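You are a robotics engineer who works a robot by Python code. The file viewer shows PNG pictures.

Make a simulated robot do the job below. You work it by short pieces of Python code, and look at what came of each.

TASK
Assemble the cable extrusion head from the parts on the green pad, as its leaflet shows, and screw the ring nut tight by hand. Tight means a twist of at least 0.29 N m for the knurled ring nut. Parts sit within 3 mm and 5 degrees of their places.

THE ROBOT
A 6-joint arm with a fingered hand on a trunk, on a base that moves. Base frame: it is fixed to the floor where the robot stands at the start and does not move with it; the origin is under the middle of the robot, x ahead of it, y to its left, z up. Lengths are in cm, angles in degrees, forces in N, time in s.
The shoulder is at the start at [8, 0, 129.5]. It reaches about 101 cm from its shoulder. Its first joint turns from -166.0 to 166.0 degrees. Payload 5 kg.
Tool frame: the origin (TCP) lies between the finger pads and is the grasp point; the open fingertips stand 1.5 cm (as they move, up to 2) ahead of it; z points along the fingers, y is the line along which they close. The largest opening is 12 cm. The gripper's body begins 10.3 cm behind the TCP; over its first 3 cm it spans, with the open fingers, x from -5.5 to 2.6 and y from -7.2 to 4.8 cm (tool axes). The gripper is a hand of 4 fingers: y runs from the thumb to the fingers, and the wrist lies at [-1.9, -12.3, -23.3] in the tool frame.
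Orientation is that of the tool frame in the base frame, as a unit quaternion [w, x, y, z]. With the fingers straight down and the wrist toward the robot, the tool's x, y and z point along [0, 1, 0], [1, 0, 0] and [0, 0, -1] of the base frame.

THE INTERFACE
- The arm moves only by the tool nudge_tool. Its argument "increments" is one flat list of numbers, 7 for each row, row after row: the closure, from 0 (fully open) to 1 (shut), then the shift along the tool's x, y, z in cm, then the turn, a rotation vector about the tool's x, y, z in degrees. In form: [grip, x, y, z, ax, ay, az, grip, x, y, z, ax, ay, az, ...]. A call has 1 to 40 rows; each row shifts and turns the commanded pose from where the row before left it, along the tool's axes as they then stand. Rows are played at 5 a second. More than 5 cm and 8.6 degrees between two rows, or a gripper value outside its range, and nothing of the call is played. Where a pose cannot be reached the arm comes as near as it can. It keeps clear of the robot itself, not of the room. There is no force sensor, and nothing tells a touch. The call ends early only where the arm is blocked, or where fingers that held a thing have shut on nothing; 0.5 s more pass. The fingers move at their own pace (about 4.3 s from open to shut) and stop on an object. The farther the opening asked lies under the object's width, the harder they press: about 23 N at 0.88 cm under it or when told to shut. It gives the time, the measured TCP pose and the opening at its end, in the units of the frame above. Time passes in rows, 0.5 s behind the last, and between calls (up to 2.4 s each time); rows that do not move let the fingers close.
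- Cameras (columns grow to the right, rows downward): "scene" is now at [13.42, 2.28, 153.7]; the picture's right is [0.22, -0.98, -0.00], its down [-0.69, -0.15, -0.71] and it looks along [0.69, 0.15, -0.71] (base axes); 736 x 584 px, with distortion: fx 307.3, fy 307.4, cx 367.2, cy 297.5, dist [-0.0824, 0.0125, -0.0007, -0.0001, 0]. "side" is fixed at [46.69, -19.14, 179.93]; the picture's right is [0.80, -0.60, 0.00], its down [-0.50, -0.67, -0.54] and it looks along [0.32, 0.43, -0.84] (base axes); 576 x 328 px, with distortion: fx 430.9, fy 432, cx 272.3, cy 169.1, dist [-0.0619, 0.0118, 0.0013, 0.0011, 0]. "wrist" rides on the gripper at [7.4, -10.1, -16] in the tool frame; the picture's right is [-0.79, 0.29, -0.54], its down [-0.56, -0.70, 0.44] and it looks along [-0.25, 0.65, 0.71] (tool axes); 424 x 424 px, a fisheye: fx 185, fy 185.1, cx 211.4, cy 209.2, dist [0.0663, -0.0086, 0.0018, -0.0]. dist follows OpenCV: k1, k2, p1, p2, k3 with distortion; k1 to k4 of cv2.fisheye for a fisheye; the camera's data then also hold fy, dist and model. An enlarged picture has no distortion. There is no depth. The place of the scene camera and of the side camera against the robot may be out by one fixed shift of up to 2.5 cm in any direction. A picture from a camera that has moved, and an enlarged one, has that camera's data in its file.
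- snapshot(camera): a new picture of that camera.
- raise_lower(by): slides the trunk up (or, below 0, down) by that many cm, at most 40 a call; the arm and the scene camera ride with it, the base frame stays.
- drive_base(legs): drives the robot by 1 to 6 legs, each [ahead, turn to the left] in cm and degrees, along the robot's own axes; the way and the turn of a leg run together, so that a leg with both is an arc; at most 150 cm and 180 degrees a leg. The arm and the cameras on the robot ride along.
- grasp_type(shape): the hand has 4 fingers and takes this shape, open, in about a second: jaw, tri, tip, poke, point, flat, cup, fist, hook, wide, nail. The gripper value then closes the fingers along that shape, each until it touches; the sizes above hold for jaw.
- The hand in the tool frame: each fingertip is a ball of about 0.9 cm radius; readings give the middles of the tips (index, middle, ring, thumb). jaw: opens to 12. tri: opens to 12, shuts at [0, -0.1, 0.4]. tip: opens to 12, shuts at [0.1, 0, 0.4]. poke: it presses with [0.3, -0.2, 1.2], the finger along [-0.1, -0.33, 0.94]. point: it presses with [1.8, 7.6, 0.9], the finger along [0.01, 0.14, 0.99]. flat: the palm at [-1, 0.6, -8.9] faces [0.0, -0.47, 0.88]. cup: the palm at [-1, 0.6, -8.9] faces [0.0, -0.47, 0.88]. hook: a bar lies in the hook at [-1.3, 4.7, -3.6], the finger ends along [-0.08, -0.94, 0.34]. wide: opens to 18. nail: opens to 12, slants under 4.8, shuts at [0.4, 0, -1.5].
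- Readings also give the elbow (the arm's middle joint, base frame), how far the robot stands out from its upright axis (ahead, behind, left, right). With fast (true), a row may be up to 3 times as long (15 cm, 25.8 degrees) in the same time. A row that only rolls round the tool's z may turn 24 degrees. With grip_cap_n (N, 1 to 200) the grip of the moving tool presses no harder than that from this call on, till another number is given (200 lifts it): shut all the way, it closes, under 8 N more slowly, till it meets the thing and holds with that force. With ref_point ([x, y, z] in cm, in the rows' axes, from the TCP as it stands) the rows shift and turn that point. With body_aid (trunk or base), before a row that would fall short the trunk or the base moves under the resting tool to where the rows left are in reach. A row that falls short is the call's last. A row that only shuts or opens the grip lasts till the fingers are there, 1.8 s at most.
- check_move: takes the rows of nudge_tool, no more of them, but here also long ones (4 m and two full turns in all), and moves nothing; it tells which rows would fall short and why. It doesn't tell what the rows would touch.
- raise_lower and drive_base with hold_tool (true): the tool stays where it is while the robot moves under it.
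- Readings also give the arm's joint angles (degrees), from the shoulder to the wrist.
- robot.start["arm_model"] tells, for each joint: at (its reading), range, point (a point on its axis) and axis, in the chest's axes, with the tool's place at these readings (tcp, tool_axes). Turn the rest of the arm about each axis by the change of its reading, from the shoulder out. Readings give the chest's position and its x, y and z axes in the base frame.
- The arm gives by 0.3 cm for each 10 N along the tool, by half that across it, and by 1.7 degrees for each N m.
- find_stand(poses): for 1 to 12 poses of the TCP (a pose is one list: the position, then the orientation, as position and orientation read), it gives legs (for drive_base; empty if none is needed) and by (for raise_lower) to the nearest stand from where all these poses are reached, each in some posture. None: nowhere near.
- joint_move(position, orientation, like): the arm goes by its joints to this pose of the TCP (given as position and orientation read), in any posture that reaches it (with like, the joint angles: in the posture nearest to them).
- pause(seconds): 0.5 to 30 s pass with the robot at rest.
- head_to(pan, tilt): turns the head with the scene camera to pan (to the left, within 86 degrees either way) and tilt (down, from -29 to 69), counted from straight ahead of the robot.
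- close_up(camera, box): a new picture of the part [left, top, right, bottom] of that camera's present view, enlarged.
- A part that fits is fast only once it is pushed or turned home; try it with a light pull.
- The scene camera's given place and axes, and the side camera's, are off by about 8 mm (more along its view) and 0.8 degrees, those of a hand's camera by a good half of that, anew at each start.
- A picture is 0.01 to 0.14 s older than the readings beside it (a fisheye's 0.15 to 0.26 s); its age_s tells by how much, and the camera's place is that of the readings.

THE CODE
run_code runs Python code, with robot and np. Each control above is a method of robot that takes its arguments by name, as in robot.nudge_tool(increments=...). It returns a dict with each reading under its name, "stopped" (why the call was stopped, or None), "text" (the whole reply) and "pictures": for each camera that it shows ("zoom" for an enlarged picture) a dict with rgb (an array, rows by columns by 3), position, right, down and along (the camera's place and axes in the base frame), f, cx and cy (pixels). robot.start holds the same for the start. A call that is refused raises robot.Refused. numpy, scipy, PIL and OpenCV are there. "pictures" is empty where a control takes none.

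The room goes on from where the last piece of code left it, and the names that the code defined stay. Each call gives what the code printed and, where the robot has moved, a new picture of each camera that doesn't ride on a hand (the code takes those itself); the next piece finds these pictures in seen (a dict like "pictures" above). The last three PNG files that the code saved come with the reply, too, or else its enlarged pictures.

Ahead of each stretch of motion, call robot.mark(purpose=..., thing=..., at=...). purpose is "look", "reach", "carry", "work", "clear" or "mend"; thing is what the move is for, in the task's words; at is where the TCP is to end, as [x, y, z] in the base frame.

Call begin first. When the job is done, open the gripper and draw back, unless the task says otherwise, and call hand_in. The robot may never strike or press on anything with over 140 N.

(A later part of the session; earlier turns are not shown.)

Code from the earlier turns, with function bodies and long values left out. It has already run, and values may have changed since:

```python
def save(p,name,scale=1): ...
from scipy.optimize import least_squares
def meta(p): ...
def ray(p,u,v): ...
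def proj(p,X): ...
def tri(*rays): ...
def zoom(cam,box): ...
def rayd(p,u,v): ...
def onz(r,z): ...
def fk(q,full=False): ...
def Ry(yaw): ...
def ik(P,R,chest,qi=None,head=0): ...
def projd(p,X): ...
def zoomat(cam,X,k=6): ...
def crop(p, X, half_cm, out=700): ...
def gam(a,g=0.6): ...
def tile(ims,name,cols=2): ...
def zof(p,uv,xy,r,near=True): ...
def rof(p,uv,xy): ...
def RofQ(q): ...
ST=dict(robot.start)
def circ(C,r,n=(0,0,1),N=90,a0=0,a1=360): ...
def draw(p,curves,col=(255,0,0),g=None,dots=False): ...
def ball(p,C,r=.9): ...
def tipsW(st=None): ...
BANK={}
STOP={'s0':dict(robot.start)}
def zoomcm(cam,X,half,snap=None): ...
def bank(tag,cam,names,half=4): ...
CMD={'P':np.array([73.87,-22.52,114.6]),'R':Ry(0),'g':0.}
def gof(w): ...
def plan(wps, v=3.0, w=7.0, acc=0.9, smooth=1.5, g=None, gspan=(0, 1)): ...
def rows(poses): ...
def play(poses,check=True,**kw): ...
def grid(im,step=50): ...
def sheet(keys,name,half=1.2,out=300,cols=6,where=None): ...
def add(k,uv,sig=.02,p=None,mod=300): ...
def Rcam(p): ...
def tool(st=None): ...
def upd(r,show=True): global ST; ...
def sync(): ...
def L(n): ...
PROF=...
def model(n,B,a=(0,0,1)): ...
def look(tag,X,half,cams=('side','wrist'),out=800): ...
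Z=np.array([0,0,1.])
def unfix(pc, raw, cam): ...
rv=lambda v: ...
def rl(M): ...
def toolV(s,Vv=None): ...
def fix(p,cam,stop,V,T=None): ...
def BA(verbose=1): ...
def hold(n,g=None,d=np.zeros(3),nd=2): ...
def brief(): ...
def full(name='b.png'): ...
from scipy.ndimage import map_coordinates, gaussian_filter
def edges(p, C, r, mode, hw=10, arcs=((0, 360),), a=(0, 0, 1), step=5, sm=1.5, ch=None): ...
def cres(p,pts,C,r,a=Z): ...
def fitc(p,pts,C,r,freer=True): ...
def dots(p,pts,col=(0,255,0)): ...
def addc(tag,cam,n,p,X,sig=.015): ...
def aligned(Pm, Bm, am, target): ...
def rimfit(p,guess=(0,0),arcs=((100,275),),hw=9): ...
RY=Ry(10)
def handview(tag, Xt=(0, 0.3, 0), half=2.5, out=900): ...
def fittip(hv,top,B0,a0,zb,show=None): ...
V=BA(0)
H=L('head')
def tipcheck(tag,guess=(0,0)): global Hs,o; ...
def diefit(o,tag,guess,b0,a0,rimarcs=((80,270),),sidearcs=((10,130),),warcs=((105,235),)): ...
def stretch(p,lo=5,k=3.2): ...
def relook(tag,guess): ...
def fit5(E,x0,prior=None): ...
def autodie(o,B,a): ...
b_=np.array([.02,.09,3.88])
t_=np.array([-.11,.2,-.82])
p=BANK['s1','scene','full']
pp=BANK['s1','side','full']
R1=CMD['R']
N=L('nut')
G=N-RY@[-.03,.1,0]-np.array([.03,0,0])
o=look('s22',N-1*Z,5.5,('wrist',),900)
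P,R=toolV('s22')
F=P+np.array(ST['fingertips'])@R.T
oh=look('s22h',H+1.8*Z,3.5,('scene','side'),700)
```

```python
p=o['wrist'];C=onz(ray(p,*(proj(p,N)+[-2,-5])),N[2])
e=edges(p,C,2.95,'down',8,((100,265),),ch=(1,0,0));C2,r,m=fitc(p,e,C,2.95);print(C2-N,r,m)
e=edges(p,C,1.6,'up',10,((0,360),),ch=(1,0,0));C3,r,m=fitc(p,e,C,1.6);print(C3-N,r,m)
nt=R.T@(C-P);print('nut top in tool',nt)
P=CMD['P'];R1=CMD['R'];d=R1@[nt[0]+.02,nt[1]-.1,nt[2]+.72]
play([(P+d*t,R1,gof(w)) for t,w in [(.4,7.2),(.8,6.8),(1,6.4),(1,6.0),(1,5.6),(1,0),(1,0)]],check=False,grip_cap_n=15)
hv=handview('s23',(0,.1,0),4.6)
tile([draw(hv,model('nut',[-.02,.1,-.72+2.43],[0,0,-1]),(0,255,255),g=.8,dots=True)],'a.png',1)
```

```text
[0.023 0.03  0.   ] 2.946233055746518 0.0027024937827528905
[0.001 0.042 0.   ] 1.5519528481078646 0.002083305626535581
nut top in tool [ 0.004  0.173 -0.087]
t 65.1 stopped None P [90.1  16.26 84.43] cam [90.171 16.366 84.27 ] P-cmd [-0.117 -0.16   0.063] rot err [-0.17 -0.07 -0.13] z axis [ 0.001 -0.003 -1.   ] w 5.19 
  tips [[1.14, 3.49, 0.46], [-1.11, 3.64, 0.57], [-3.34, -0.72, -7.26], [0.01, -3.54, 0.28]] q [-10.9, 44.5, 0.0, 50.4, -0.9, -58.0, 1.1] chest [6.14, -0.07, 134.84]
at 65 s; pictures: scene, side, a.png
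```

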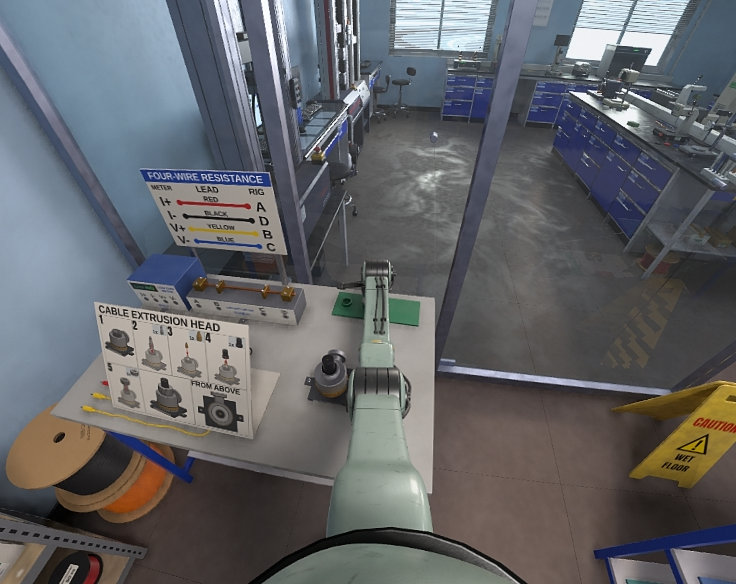

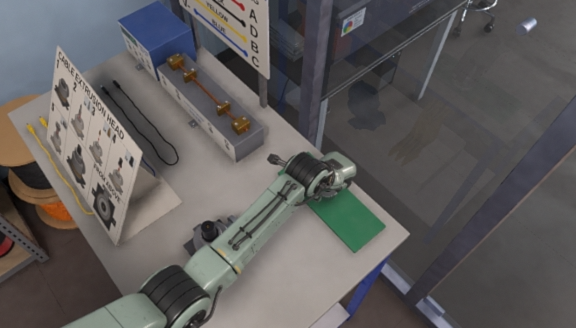

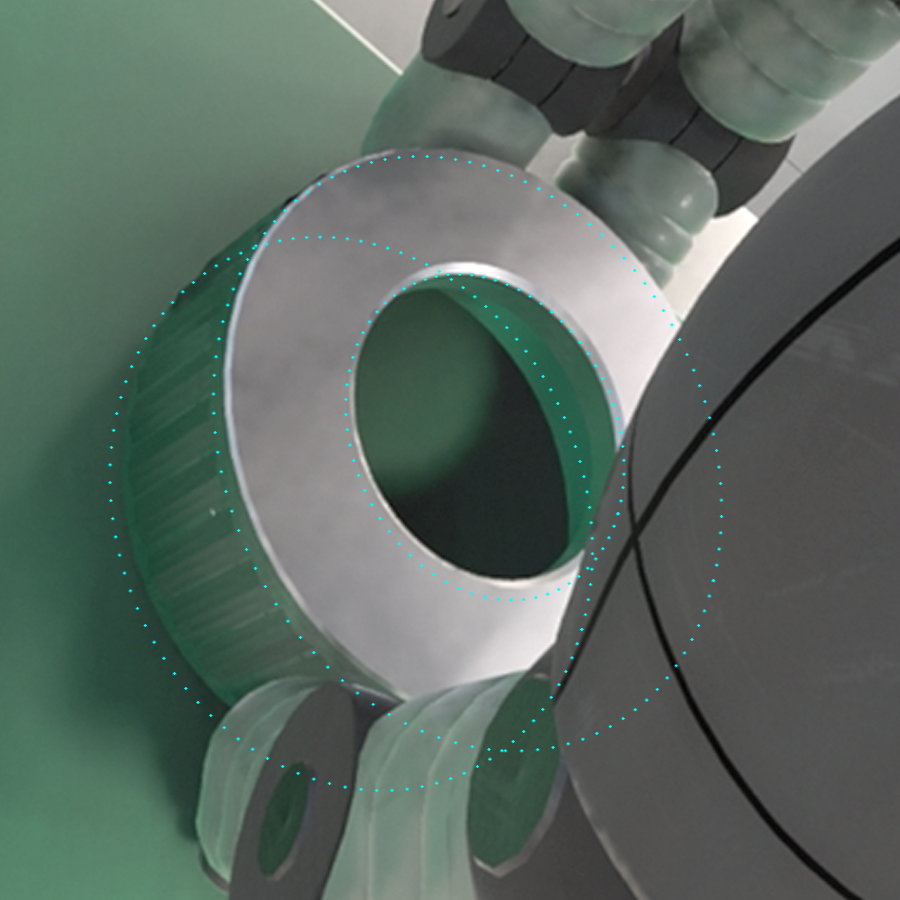

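```python
robot.mark(purpose='carry',thing='knurled ring nut over the die onto the head thread',at=[58.9,20.5,92.3])
cz0=ST['chest position'][2]
r=upd(robot.raise_lower(by=20),False);CMD['P']=CMD['P']+20*Z;ST['cmd']=(CMD['P'].copy(),CMD['R'].copy());brief()
def nutfit(hv,T,a,show='a.png'):
    x=np.r_[T,np.array(a[:2])/-a[2]]
    for hw in (12,6):
        T=x[:3];a=np.r_[x[3:],-1];a/=np.linalg.norm(a)
        E=[(0,2.946,edges(hv,T,2.946,'any',hw,((115,325),),a)),(0,1.61,edges(hv,T,1.61,'any',hw,((70,205),),a)),(-.08,1.55,edges(hv,T-.08*a,1.55,'any',hw,((250,355),),a))]
        def f(x):
            a=np.r_[x[3:],-1];a/=np.linalg.norm(a);return np.concatenate([cres(hv,e,x[:3]+h*a,r,a) for h,r,e in E]+[[(x[2]+.75)*.5]])
        s=least_squares(f,x,loss='cauchy',f_scale=.015);x=s.x
    T=x[:3];a=np.r_[x[3:],-1];a/=np.linalg.norm(a);print('nut top in tool',T,'lean',np.degrees(a[:2]),np.median(abs(s.fun)))
    return T,a,dots(draw(hv,model('nut',T-2.43*a,a),(0,255,255),g=.8,dots=True),np.vstack([e[2] for e in E]))
PROF['nut']=[(.25,2.98),(2.43,2.946),(2.43,1.61)]
h22=crop(fix(BANK['s22','wrist','look'],'wrist','s5',V,(np.zeros(3),np.eye(3))),np.array([0,.1,.6]),4.6,900)
i1=draw(h22,model('nut',nt+[0,0,2.43],[0,0,-1]),(0,255,255),g=.8,dots=True)
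_,_,i2=nutfit(hv,np.array([0,.2,-.75]),[0,0,-1])
hv=handview('s24',(0,.1,0),4.6);tn,an,i3=nutfit(hv,np.array([0,.2,-.75]),[0,0,-1])
tile([i1,i2],'b.png');tile([i3],'a.png',1)
```

```text
t 67.9 stopped None P [ 90.21  16.29 104.39] cam [ 90.334  16.33  104.252] P-cmd [-0.007 -0.13   0.023] rot err [-0.15  0.11 -0.08] z axis [-0.002 -0.003 -1.   ] w 5.1 
  tips [[1.14, 3.49, 0.46], [-1.11, 3.64, 0.57], [-3.26, -0.53, -7.78], [0.01, -3.54, 0.28]] q [-10.9, 44.7, 0.0, 49.9, -0.9, -57.7, 1.1] chest [6.0, 0.08, 155.1]
nut top in tool [ 0.012  0.227 -0.758] lean [1.1   0.204] 0.010159908862360734
nut top in tool [ 0.018  0.212 -0.743] lean [0.122 0.646] 0.014520969419327456
at 68 s; pictures: scene, side, b.png, a.png
```

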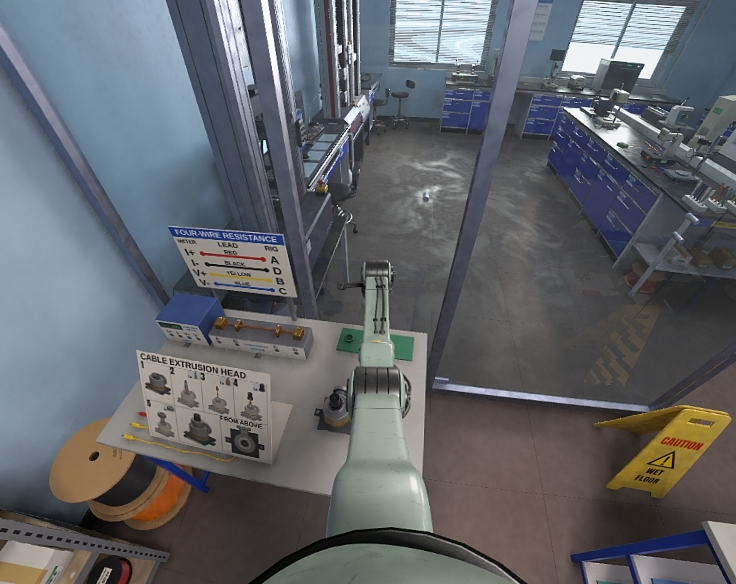

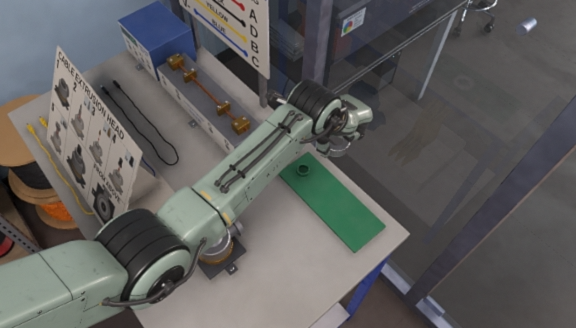

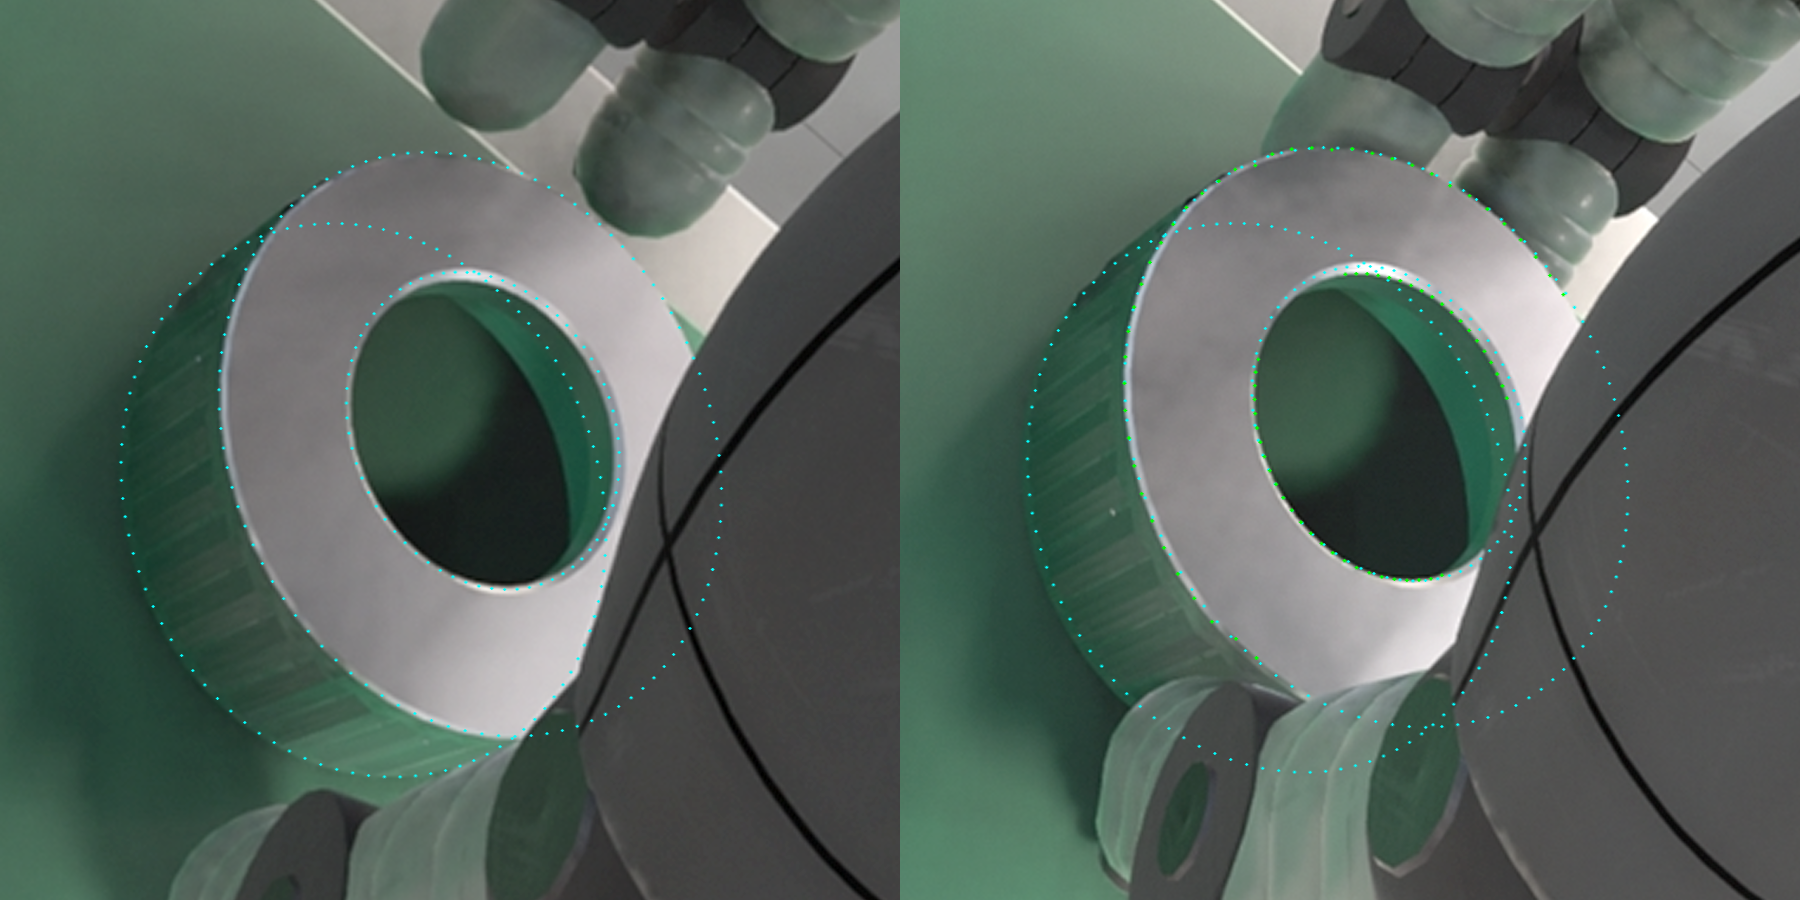

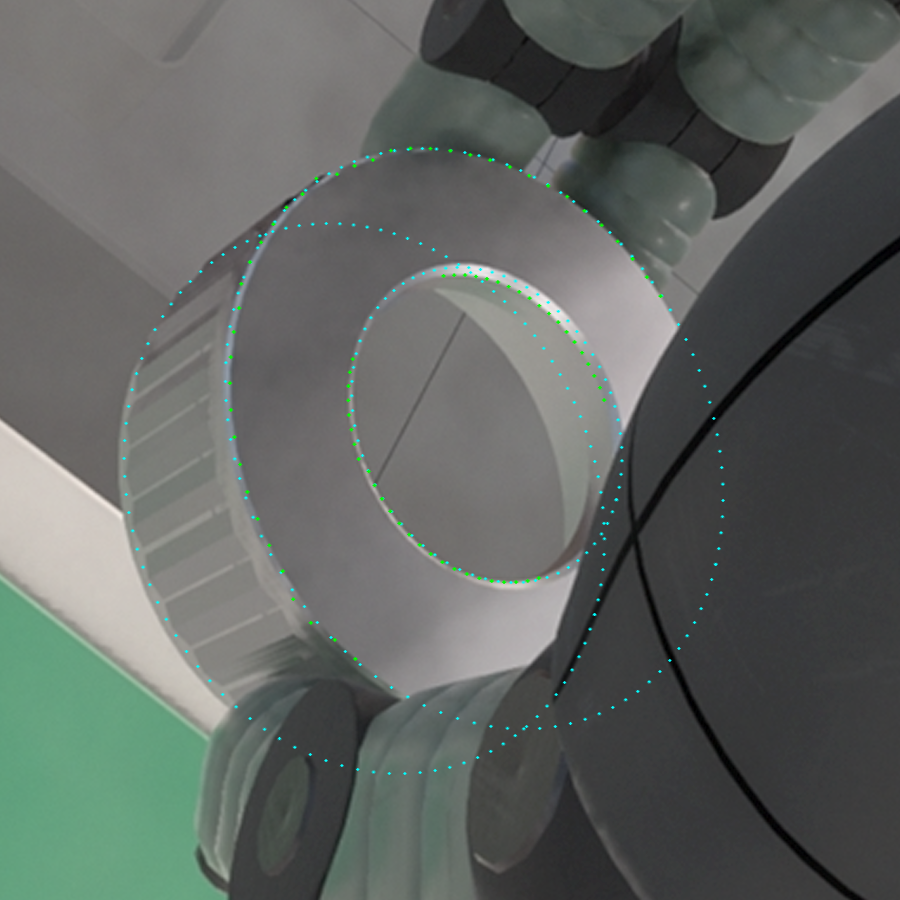

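```python
tn=np.array([.02,.21,-.75]);an=np.array([0,0,-1.])
DT=H+4.05*Z
R1=Ry(125);A=DT+1.4*Z-R1@tn
pl=plan([(A+[2.5,-.3,3.7],Ry(119)),(A+2.7*Z,R1),(A,R1)],v=2.4,w=7.5,acc=.4,smooth=.7)
c=play(pl,check='only')
q=np.array(ST['joint angles'])
for p_,r_,g_ in pl[::2]:
    q,e,el,wr=ik(p_,r_,np.array([6.05,0,155.05]),q);print(p_,round(e,2),q.round(0),wr.round(0))
if 'every row is in reach' in c:
    play(pl,check=False)
    bank('s25','scene',['head','boltL','boltR','FL','BL'],5);bank('s25','wrist',['boltL','boltR'],3)
    o=look('s25',H+3.5*Z,5,('side','wrist'),900);P,R=toolV('s25')
    o['scene']=crop(fix(BANK['s25','scene','head'],'scene','s25',V),H+3.5*Z,5,900)
    tile([draw(draw(o[c],model('head',H)[:1]+model('head',H)[3:]+model('die',H-.65*Z)[1:],g=.8,dots=True),model('nut',P+R@(tn-2.43*an),R@an),(0,255,255),dots=True) for c in ('scene','wrist')],'a.png');full()
```

```text
check: every row is in reach
fingertips at the last pose, as now bent (base frame): [[56.1, 22.6, 94.9], [57.8, 23.9, 94.9], [62.0, 21.8, 103.2], [61.0, 17.5, 95.1]]
[ 89.995  16.449 104.326] 0.0 [-11.  44.   0.  51.   0. -58.  -0.] [ 78.  12. 128.]
[ 88.598  16.632 104.069] 0.0 [-10.  42.   0.  55.   4. -60.  -7.] [ 77.  11. 127.]
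[ 85.932  16.982 103.579] 0.0 [ -9.  38.   0.  60.  12. -63. -19.] [ 76.  10. 127.]
[ 82.218  17.47  102.896] 0.0 [ -8.  35.   0.  65.  20. -69. -35.] [ 74.   8. 126.]
[ 78.409  17.97  102.195] 0.0 [ -7.  33.   0.  68.  28. -76. -49.] [ 73.   7. 125.]
[ 74.6    18.471 101.494] 0.0 [ -6.  31.   0.  70.  33. -83. -62.] [ 72.   6. 125.]
[ 70.791  18.971 100.794] 0.0 [ -6.  30.   0.  71.  36. -91. -74.] [ 71.   7. 124.]
[ 66.982  19.471 100.093] 0.0 [ -8.  29.   0.  71.  37. -98. -84.] [ 71.   8. 123.]
[63.174 19.971 99.393] 0.0 [ -10.   28.    0.   72.   37. -106.  -95.] [ 70.   9. 123.]
[59.725 20.404 98.31 ] 0.0 [ -12.   26.    0.   74.   37. -110. -102.] [ 68.  11. 122.]
[59.03  20.487 96.316] 0.0 [ -12.   25.    0.   71.   36. -109. -105.] [ 68.  12. 120.]
[59.028 20.487 95.39 ] 0.0 [ -12.   25.    0.   70.   36. -107. -106.] [ 68.  12. 119.]
t 72.8 stopped None P [59.01 20.32 95.27] cam [58.692 20.179 95.281] P-cmd [-0.018 -0.167 -0.12 ] rot err [-0.09  0.04 -0.33] z axis [-0.001 -0.002 -1.   ] w 5.1 
  tips [[1.14, 3.49, 0.46], [-1.11, 3.64, 0.57], [-3.26, -0.53, -7.78], [0.01, -3.54, 0.28]] q [-12.1, 24.7, 0.0, 70.4, 35.5, -107.5, -105.5] chest [6.01, -0.06, 154.82]
at 73 s; pictures: scene, side, a.png, b.png
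```

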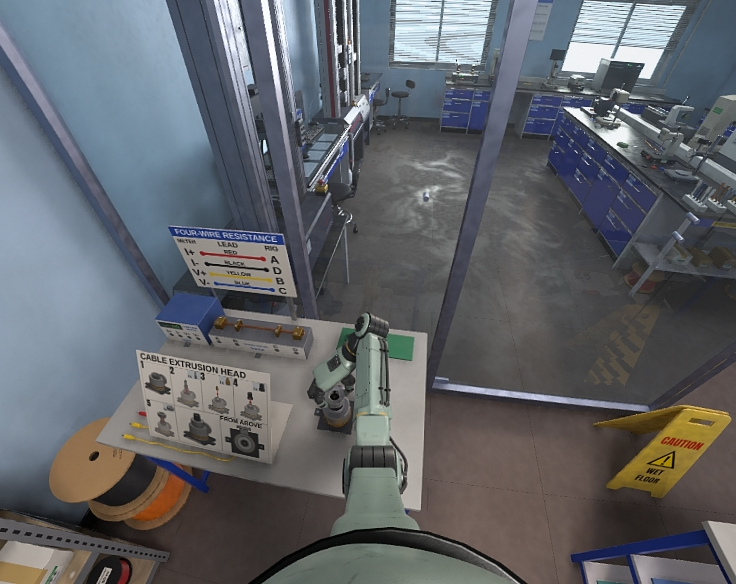

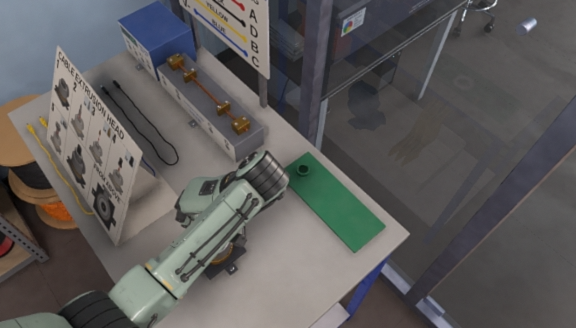

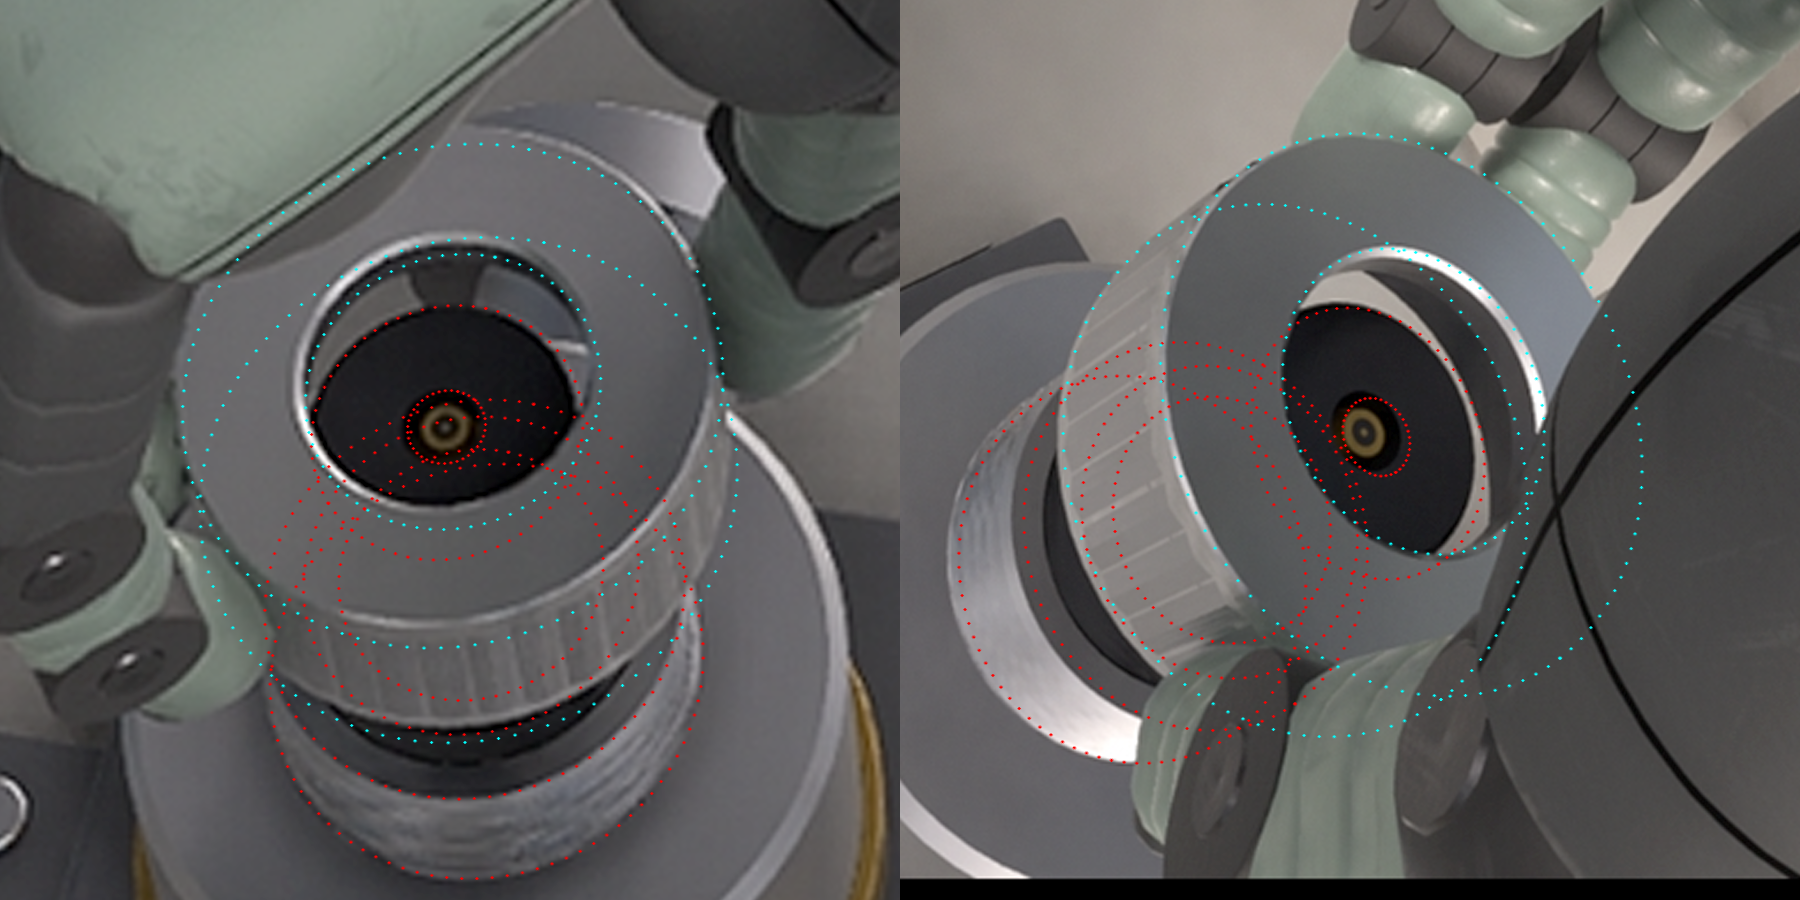

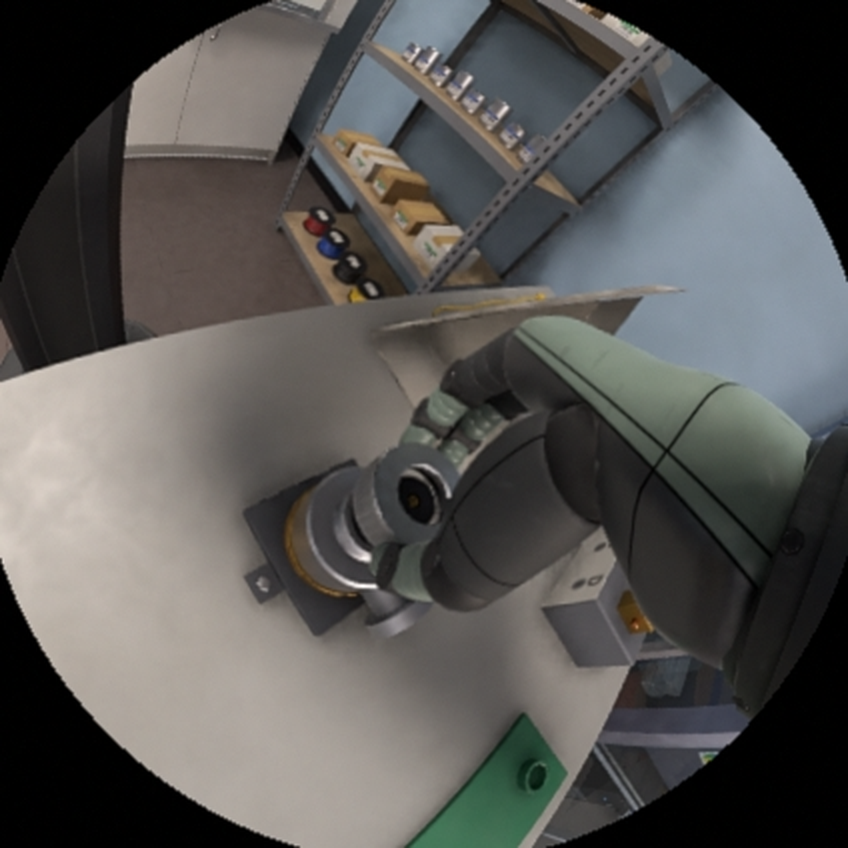

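```python
DOT=tri(ray(oh['scene'],330+2,224),ray(oh['side'],318,257))[0];print('dot-H',DOT-H)
DOT=np.r_[H[:2]+[-.01,-.02],DOT[2]]
def reg(p,uv,X=None):
    X=DOT if X is None else X
    return dict(p,position=p['position']-(onz(ray(p,*uv),X[2])-X))
ps=reg(o['scene'],(446,427));pw=reg(o['wrist'],(464.5,433));print(ps['position']-o['scene']['position'],pw['position']-o['wrist']['position'])
Pt=P+pw['position']-o['wrist']['position'];print('TCP',Pt,Pt-CMD['P'],'nut top - axis by hand camera',Pt+R@tn-DT)
def nutscene(ps,T,hw=(14,6),arcs=((-60,175),)):
    for h in hw:
        e1=edges(ps,T,1.6,'up',h,((40,140),));e2=edges(ps,T-.08*Z,1.55,'up',h,((170,300),));e3=edges(ps,T,2.95,'bright',h,arcs)
        s=least_squares(lambda x:np.r_[cres(ps,e1,np.r_[x,T[2]],1.6),cres(ps,e2,np.r_[x,T[2]-.08],1.55),cres(ps,e3,np.r_[x,T[2]-.02],2.95)],T[:2],loss='cauchy',f_scale=.02);T=np.r_[s.x,T[2]]
    return T,np.vstack([e1,e2,e3]),np.median(abs(s.fun))
Tw=Pt+R@tn;Ts,e,m=nutscene(ps,onz(ray(ps,444,370),Tw[2]));print('by scene camera',Ts-DT,m)
hv=handview('s25',(0,.1,0),4.6);t2,a2,i3=nutfit(hv,tn,an);Tw=Pt+R@t2
T,err=tri(ray(ps,*proj(ps,Ts)),ray(pw,*proj(pw,Tw)));print('both',T-DT,err)
tile([dots(draw(draw(p,model('head',H)[:1]+model('head',H)[3:]+model('die',H-.65*Z)[3:],g=.8,dots=True),model('nut',T-2.43*Z),(0,255,255),dots=True),e if p is ps else []) for p in (ps,pw)],'a.png')
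```

```text
dot-H [-0.049 -0.059  4.125]
[0.025 0.005 0.   ] [0.085 0.154 0.   ]
TCP [58.936 20.404 95.275] [-0.093 -0.084 -0.115] nut top - axis by hand camera [-0.091 -0.082  1.285]
by scene camera [ 0.077 -0.07   1.285] 0.012514815952609837
nut top in tool [-0.057  0.281 -0.628] lean [-0.502 -0.049] 0.0142480033945791
both [-0.036 -0.147  1.437] [0.05, 0.05]
at 73 s; pictures: a.png
```

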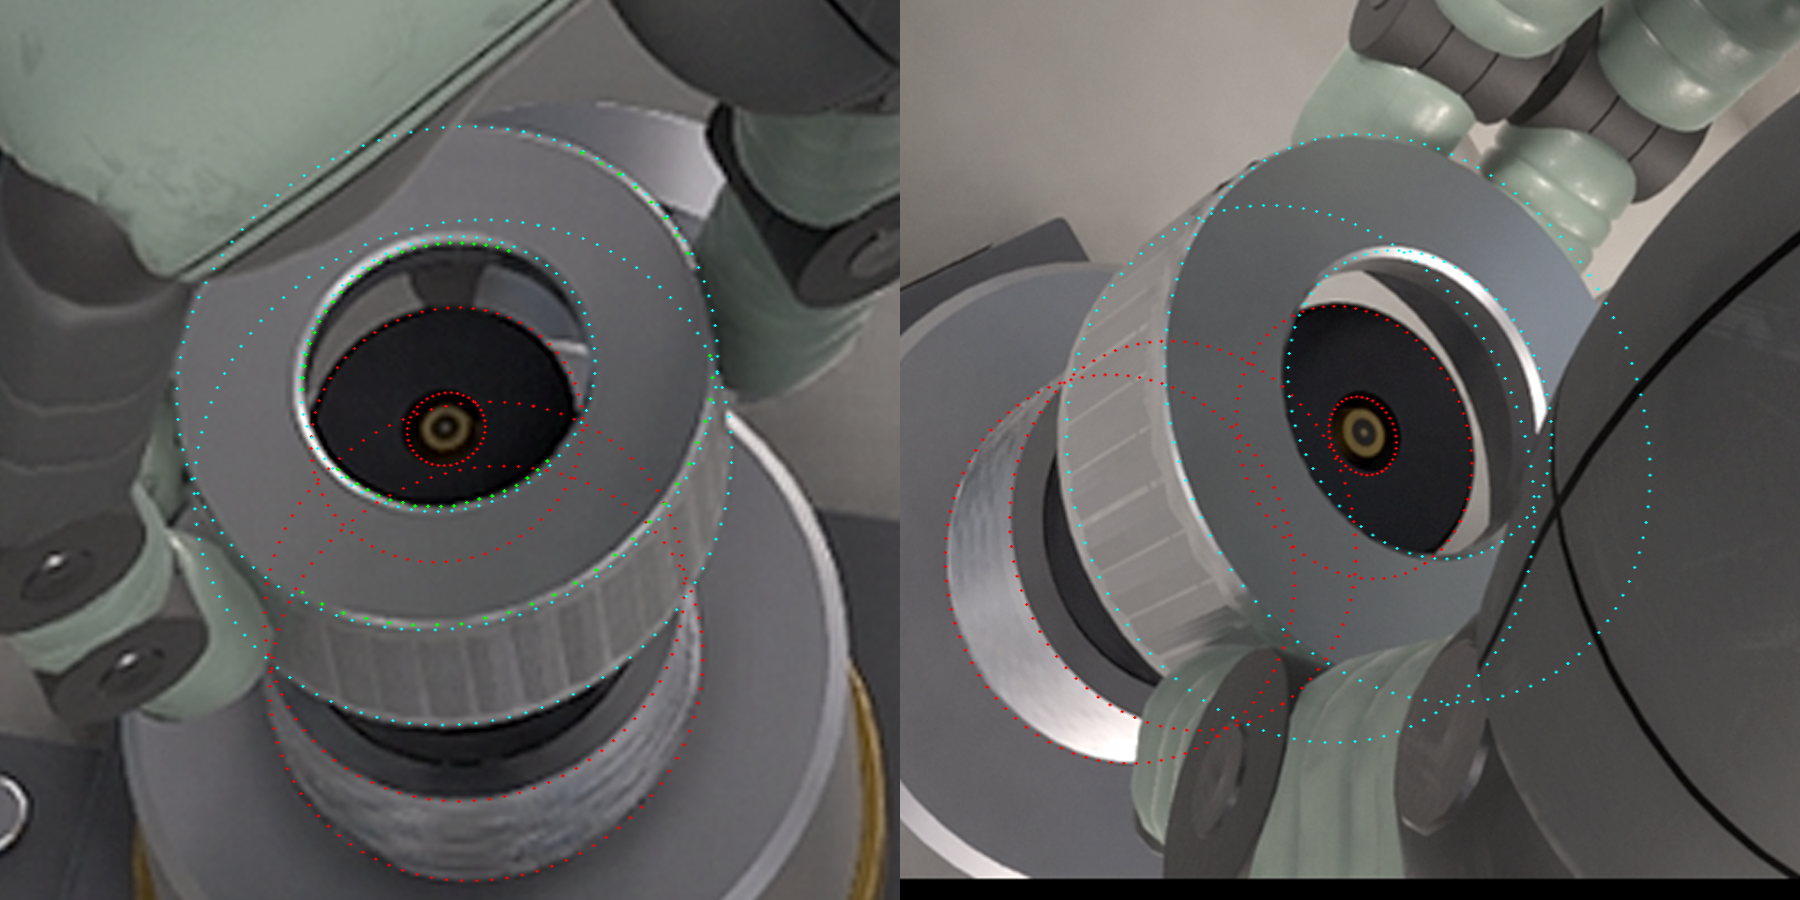

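```python
P=CMD['P'];R1=CMD['R']
play([(P+np.array(d),R1,1.) for d in [(.03,.1,-.12),(.04,.14,-.35),(.04,.14,-.6),(.04,.14,-.85),(.04,.14,-1.1),(.04,.14,-1.3)]],check=False)
def finddot(p,win=30):
    u,v=proj(p,DOT);im=p['rgb'].astype(float);y=np.clip(im[...,0]-im[...,2]-12,0,None)
    yy,xx=np.mgrid[:y.shape[0],:y.shape[1]];sc=p['f']/((DOT-p['position'])@p['along'])
    y=gaussian_filter(y,1);ring=proj(p,circ(DOT,.2,N=25)[:-1])-[u,v];inn=proj(p,circ(DOT,.1,N=25)[:-1])-[u,v];best=None
    g=np.arange(-win,win+.1,.5);U,W=np.meshgrid(u+g,v+g)
    S=sum(map_coordinates(y,[W+b,U+a],order=1) for a,b in ring)-sum(map_coordinates(y,[W+b,U+a],order=1) for a,b in inn)
    i=np.unravel_index(S.argmax(),S.shape);return (U[i],W[i]),S.max()/24
VIEWS={}
def nutlook(tag,zc=3,name='a.png',scene=True):
    STOP[tag]=dict(ST);X=H+zc*Z;P,R=toolV(tag);o={}
    for c in (('scene','wrist') if scene else ('side','wrist')):
        z=zoomcm(c,X+(np.array([.8,.5,0]) if c!='wrist' else R@[0,-.5,-.3]),5.2);BANK[tag,c,'look']=z;p=crop(fix(z,c,tag,V),X,4.8,900)
        uv,sc=finddot(p,40);o[c]=reg(p,uv) if sc>8 and c!='side' else p
        if c=='wrist': P=P+o[c]['position']-p['position']
        print(c,'dot',round(sc),o[c]['position']-p['position'])
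    print('TCP',P,'-cmd',P-CMD['P'],'nut top - rim (if held)',P+R@tn-H)
    tile([draw(draw(p,model('head',H)[:1]+model('head',H)[3:]+model('die',H-.65*Z)[3:],g=.8,dots=True),model('nut',P+R@(tn-2.43*an),R@an),(0,255,255),dots=True) for p in o.values()],name)
    VIEWS[tag]=(o,P,R);return o,P,R
o,P,R=nutlook('s26')
```

```text
t 74.3 stopped None P [59.05 20.54 94.14] cam [58.765 20.419 94.104] P-cmd [-0.018 -0.087  0.05 ] rot err [-0.16  0.03 -0.33] z axis [-0.    -0.003 -1.   ] w 5.1 
  tips [[1.14, 3.49, 0.46], [-1.11, 3.64, 0.57], [-3.26, -0.53, -7.78], [0.01, -3.54, 0.28]] q [-12.2, 24.9, 0.0, 67.9, 35.1, -105.6, -106.7] chest [6.0, -0.07, 154.82]
scene dot 21 [ 0.036 -0.015  0.   ]
wrist dot 36 [0.207 0.144 0.   ]
TCP [59.114 20.624 94.122] -cmd [ 0.046 -0.004  0.032] nut top - rim (if held) [0.087 0.139 4.182]
at 74 s; pictures: scene, side, a.png
```

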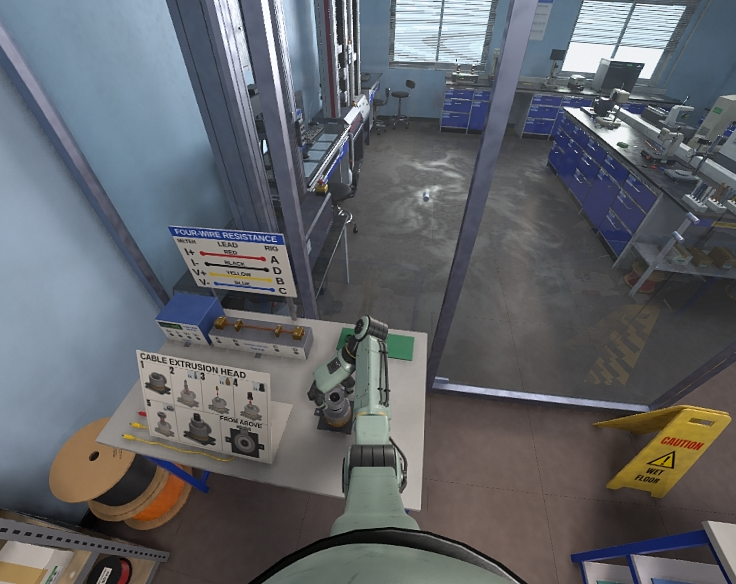

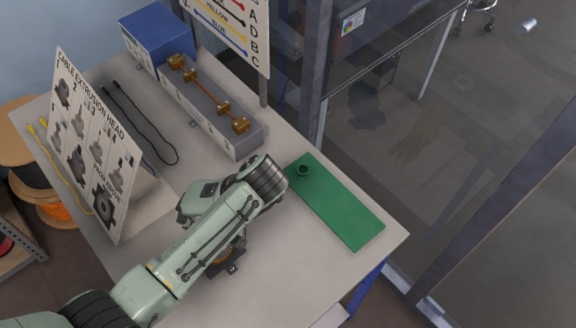

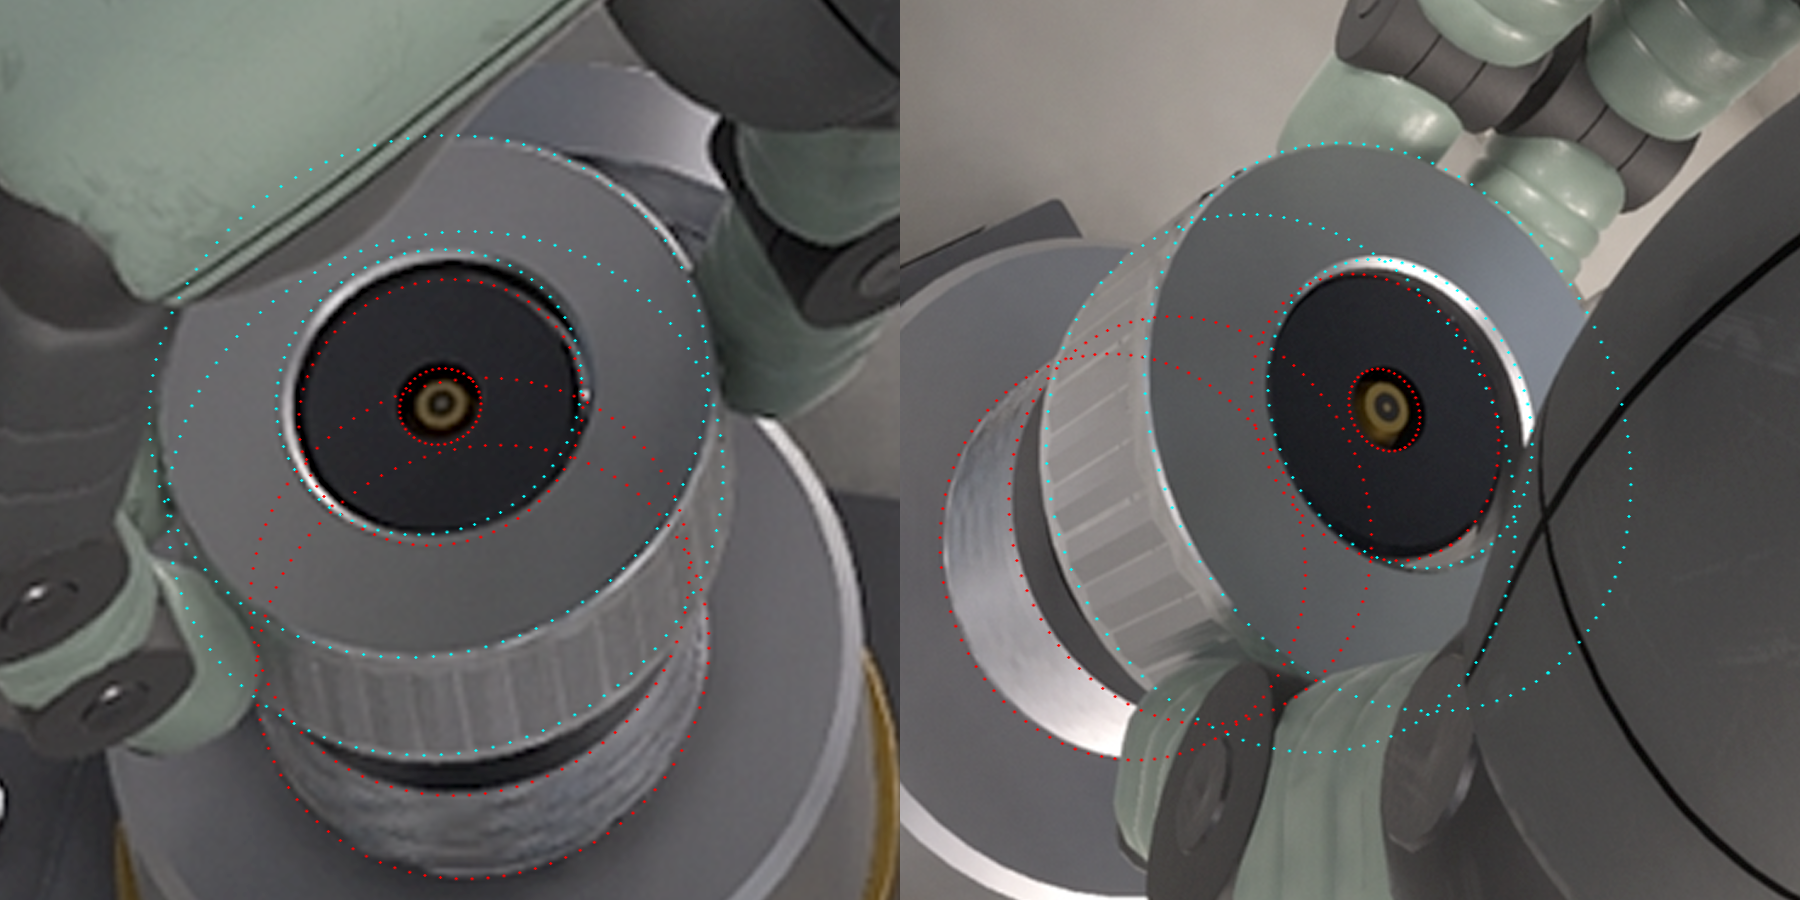

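```python
P=CMD['P'];R1=CMD['R']
play([(P+np.array([-.08,-.06,0])*min(1,(i+1)/2)-z*Z,R1,1.) for i,z in enumerate([.2,.55,.95,1.35,1.65,1.9,2.1])],check=False)
o,P,R=nutlook('s27',2)
```

```text
t 76.0 stopped None P [58.92 20.4  92.03] cam [58.634 20.349 92.018] P-cmd [-0.068 -0.167  0.04 ] rot err [-0.05  0.04 -0.3 ] z axis [-0.001 -0.001 -1.   ] w 5.1 
  tips [[1.14, 3.49, 0.46], [-1.11, 3.64, 0.57], [-3.26, -0.53, -7.78], [0.01, -3.54, 0.28]] q [-12.1, 25.0, 0.0, 64.3, 34.6, -102.7, -108.9] chest [6.0, -0.04, 154.82]
scene dot 23 [ 0.012 -0.002  0.   ]
wrist dot 33 [0.238 0.146 0.   ]
TCP [59.014 20.521 92.024] -cmd [ 0.026 -0.047  0.034] nut top - rim (if held) [-0.013  0.035  2.084]
at 76 s; pictures: scene, side, a.png
```

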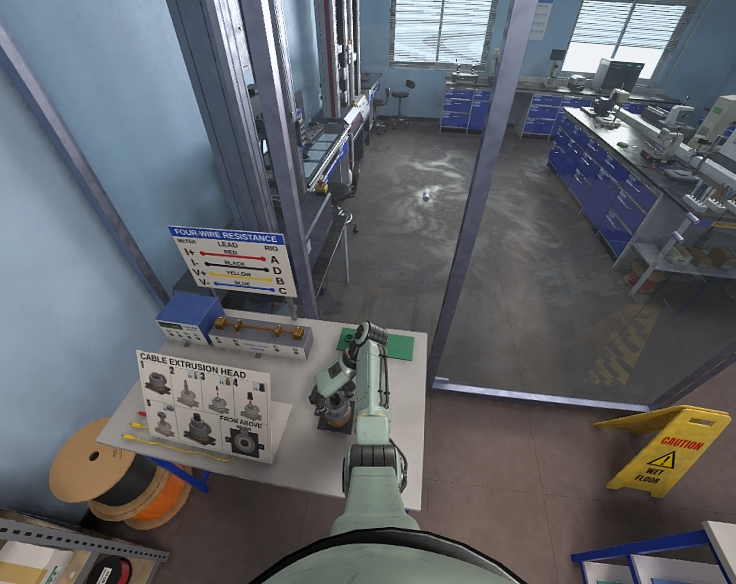

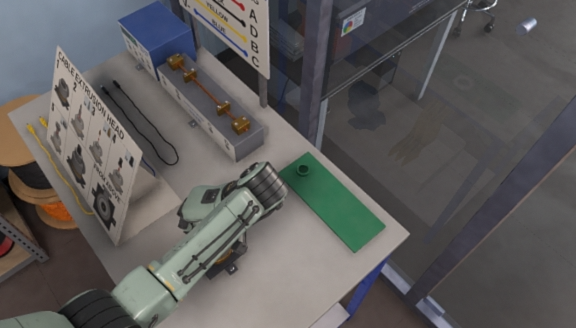

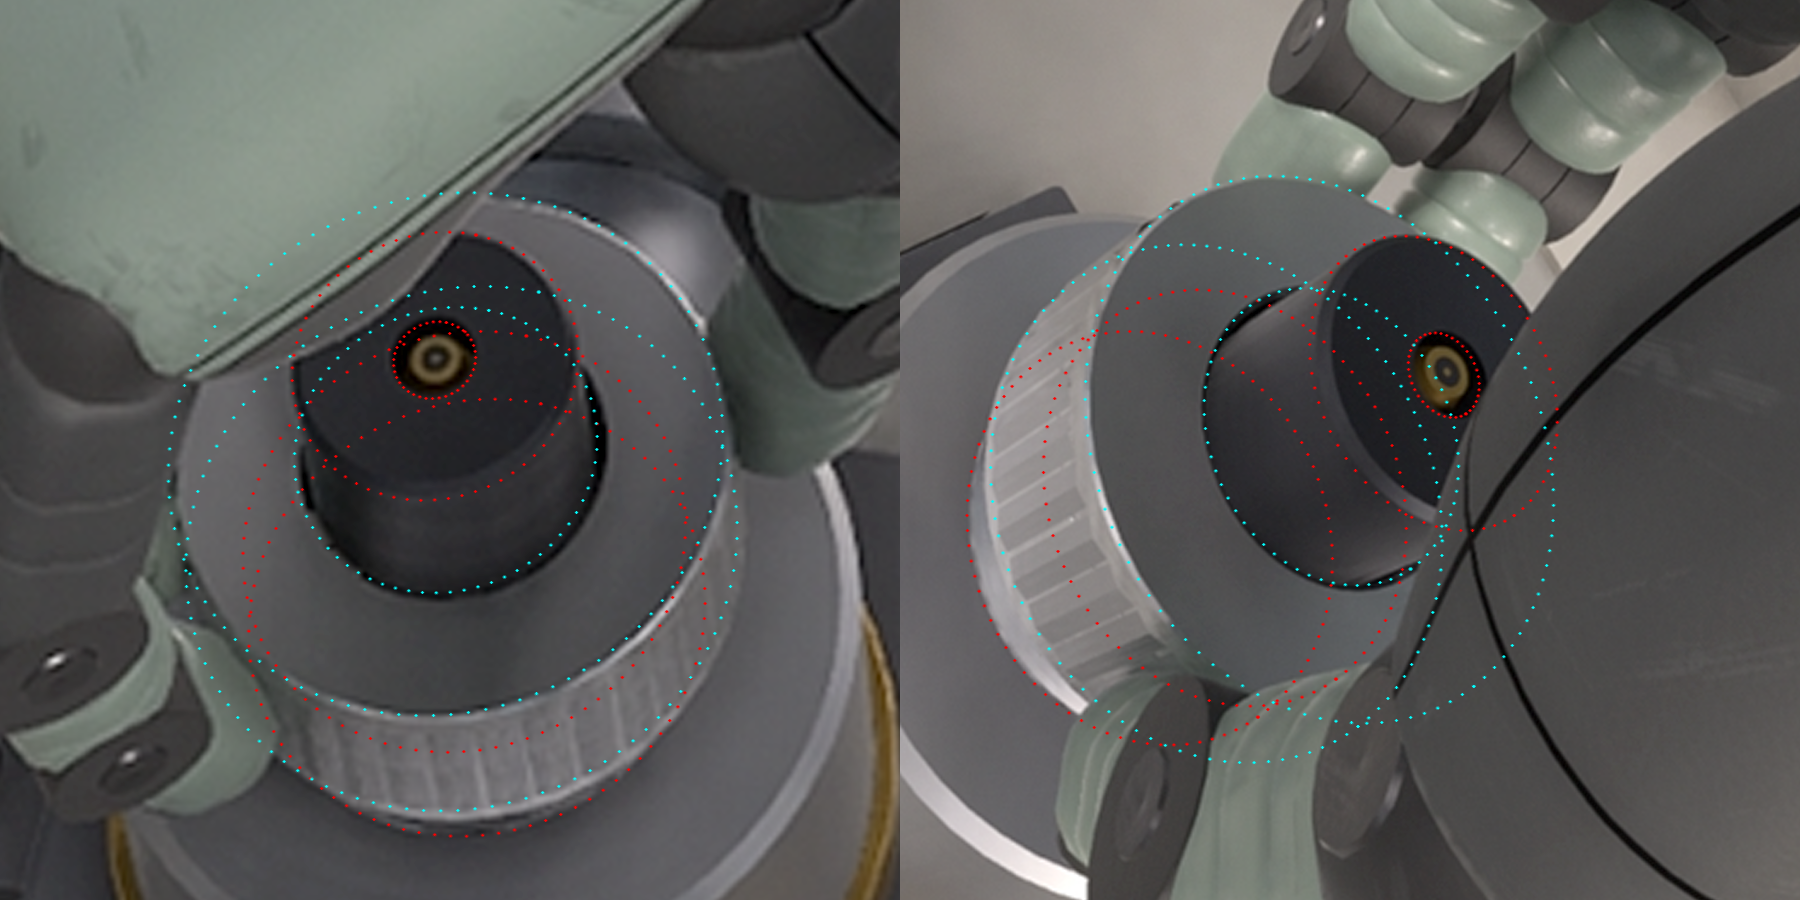

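```python
P=CMD['P'];R1=CMD['R']
play([(P+np.array([0,.02,0])-z*Z,R1,1.) for i,z in enumerate([.15,.35,.55,.7])],check=False)
o,P,R=nutlook('s28',2)
```

```text
t 76.9 stopped None P [58.9  20.38 91.76] cam [58.598 20.511 91.718] P-cmd [-0.088 -0.207  0.47 ] rot err [ 0.13 -0.14  0.  ] z axis [ 0.002  0.002 -1.   ] w 5.1 
  tips [[1.14, 3.49, 0.46], [-1.05, 3.63, 0.42], [-3.26, -0.53, -7.78], [0.01, -3.54, 0.28]] q [-12.2, 25.2, 0.0, 63.3, 34.6, -102.1, -109.7] chest [6.07, 0.13, 155.08]
scene dot 21 [0.022 0.004 0.   ]
wrist dot 31 [0.247 0.026 0.   ]
TCP [58.996 20.471 91.739] -cmd [ 0.007 -0.116  0.449] nut top - rim (if held) [-0.035 -0.018  1.799]
at 77 s; pictures: scene, side, a.png
```

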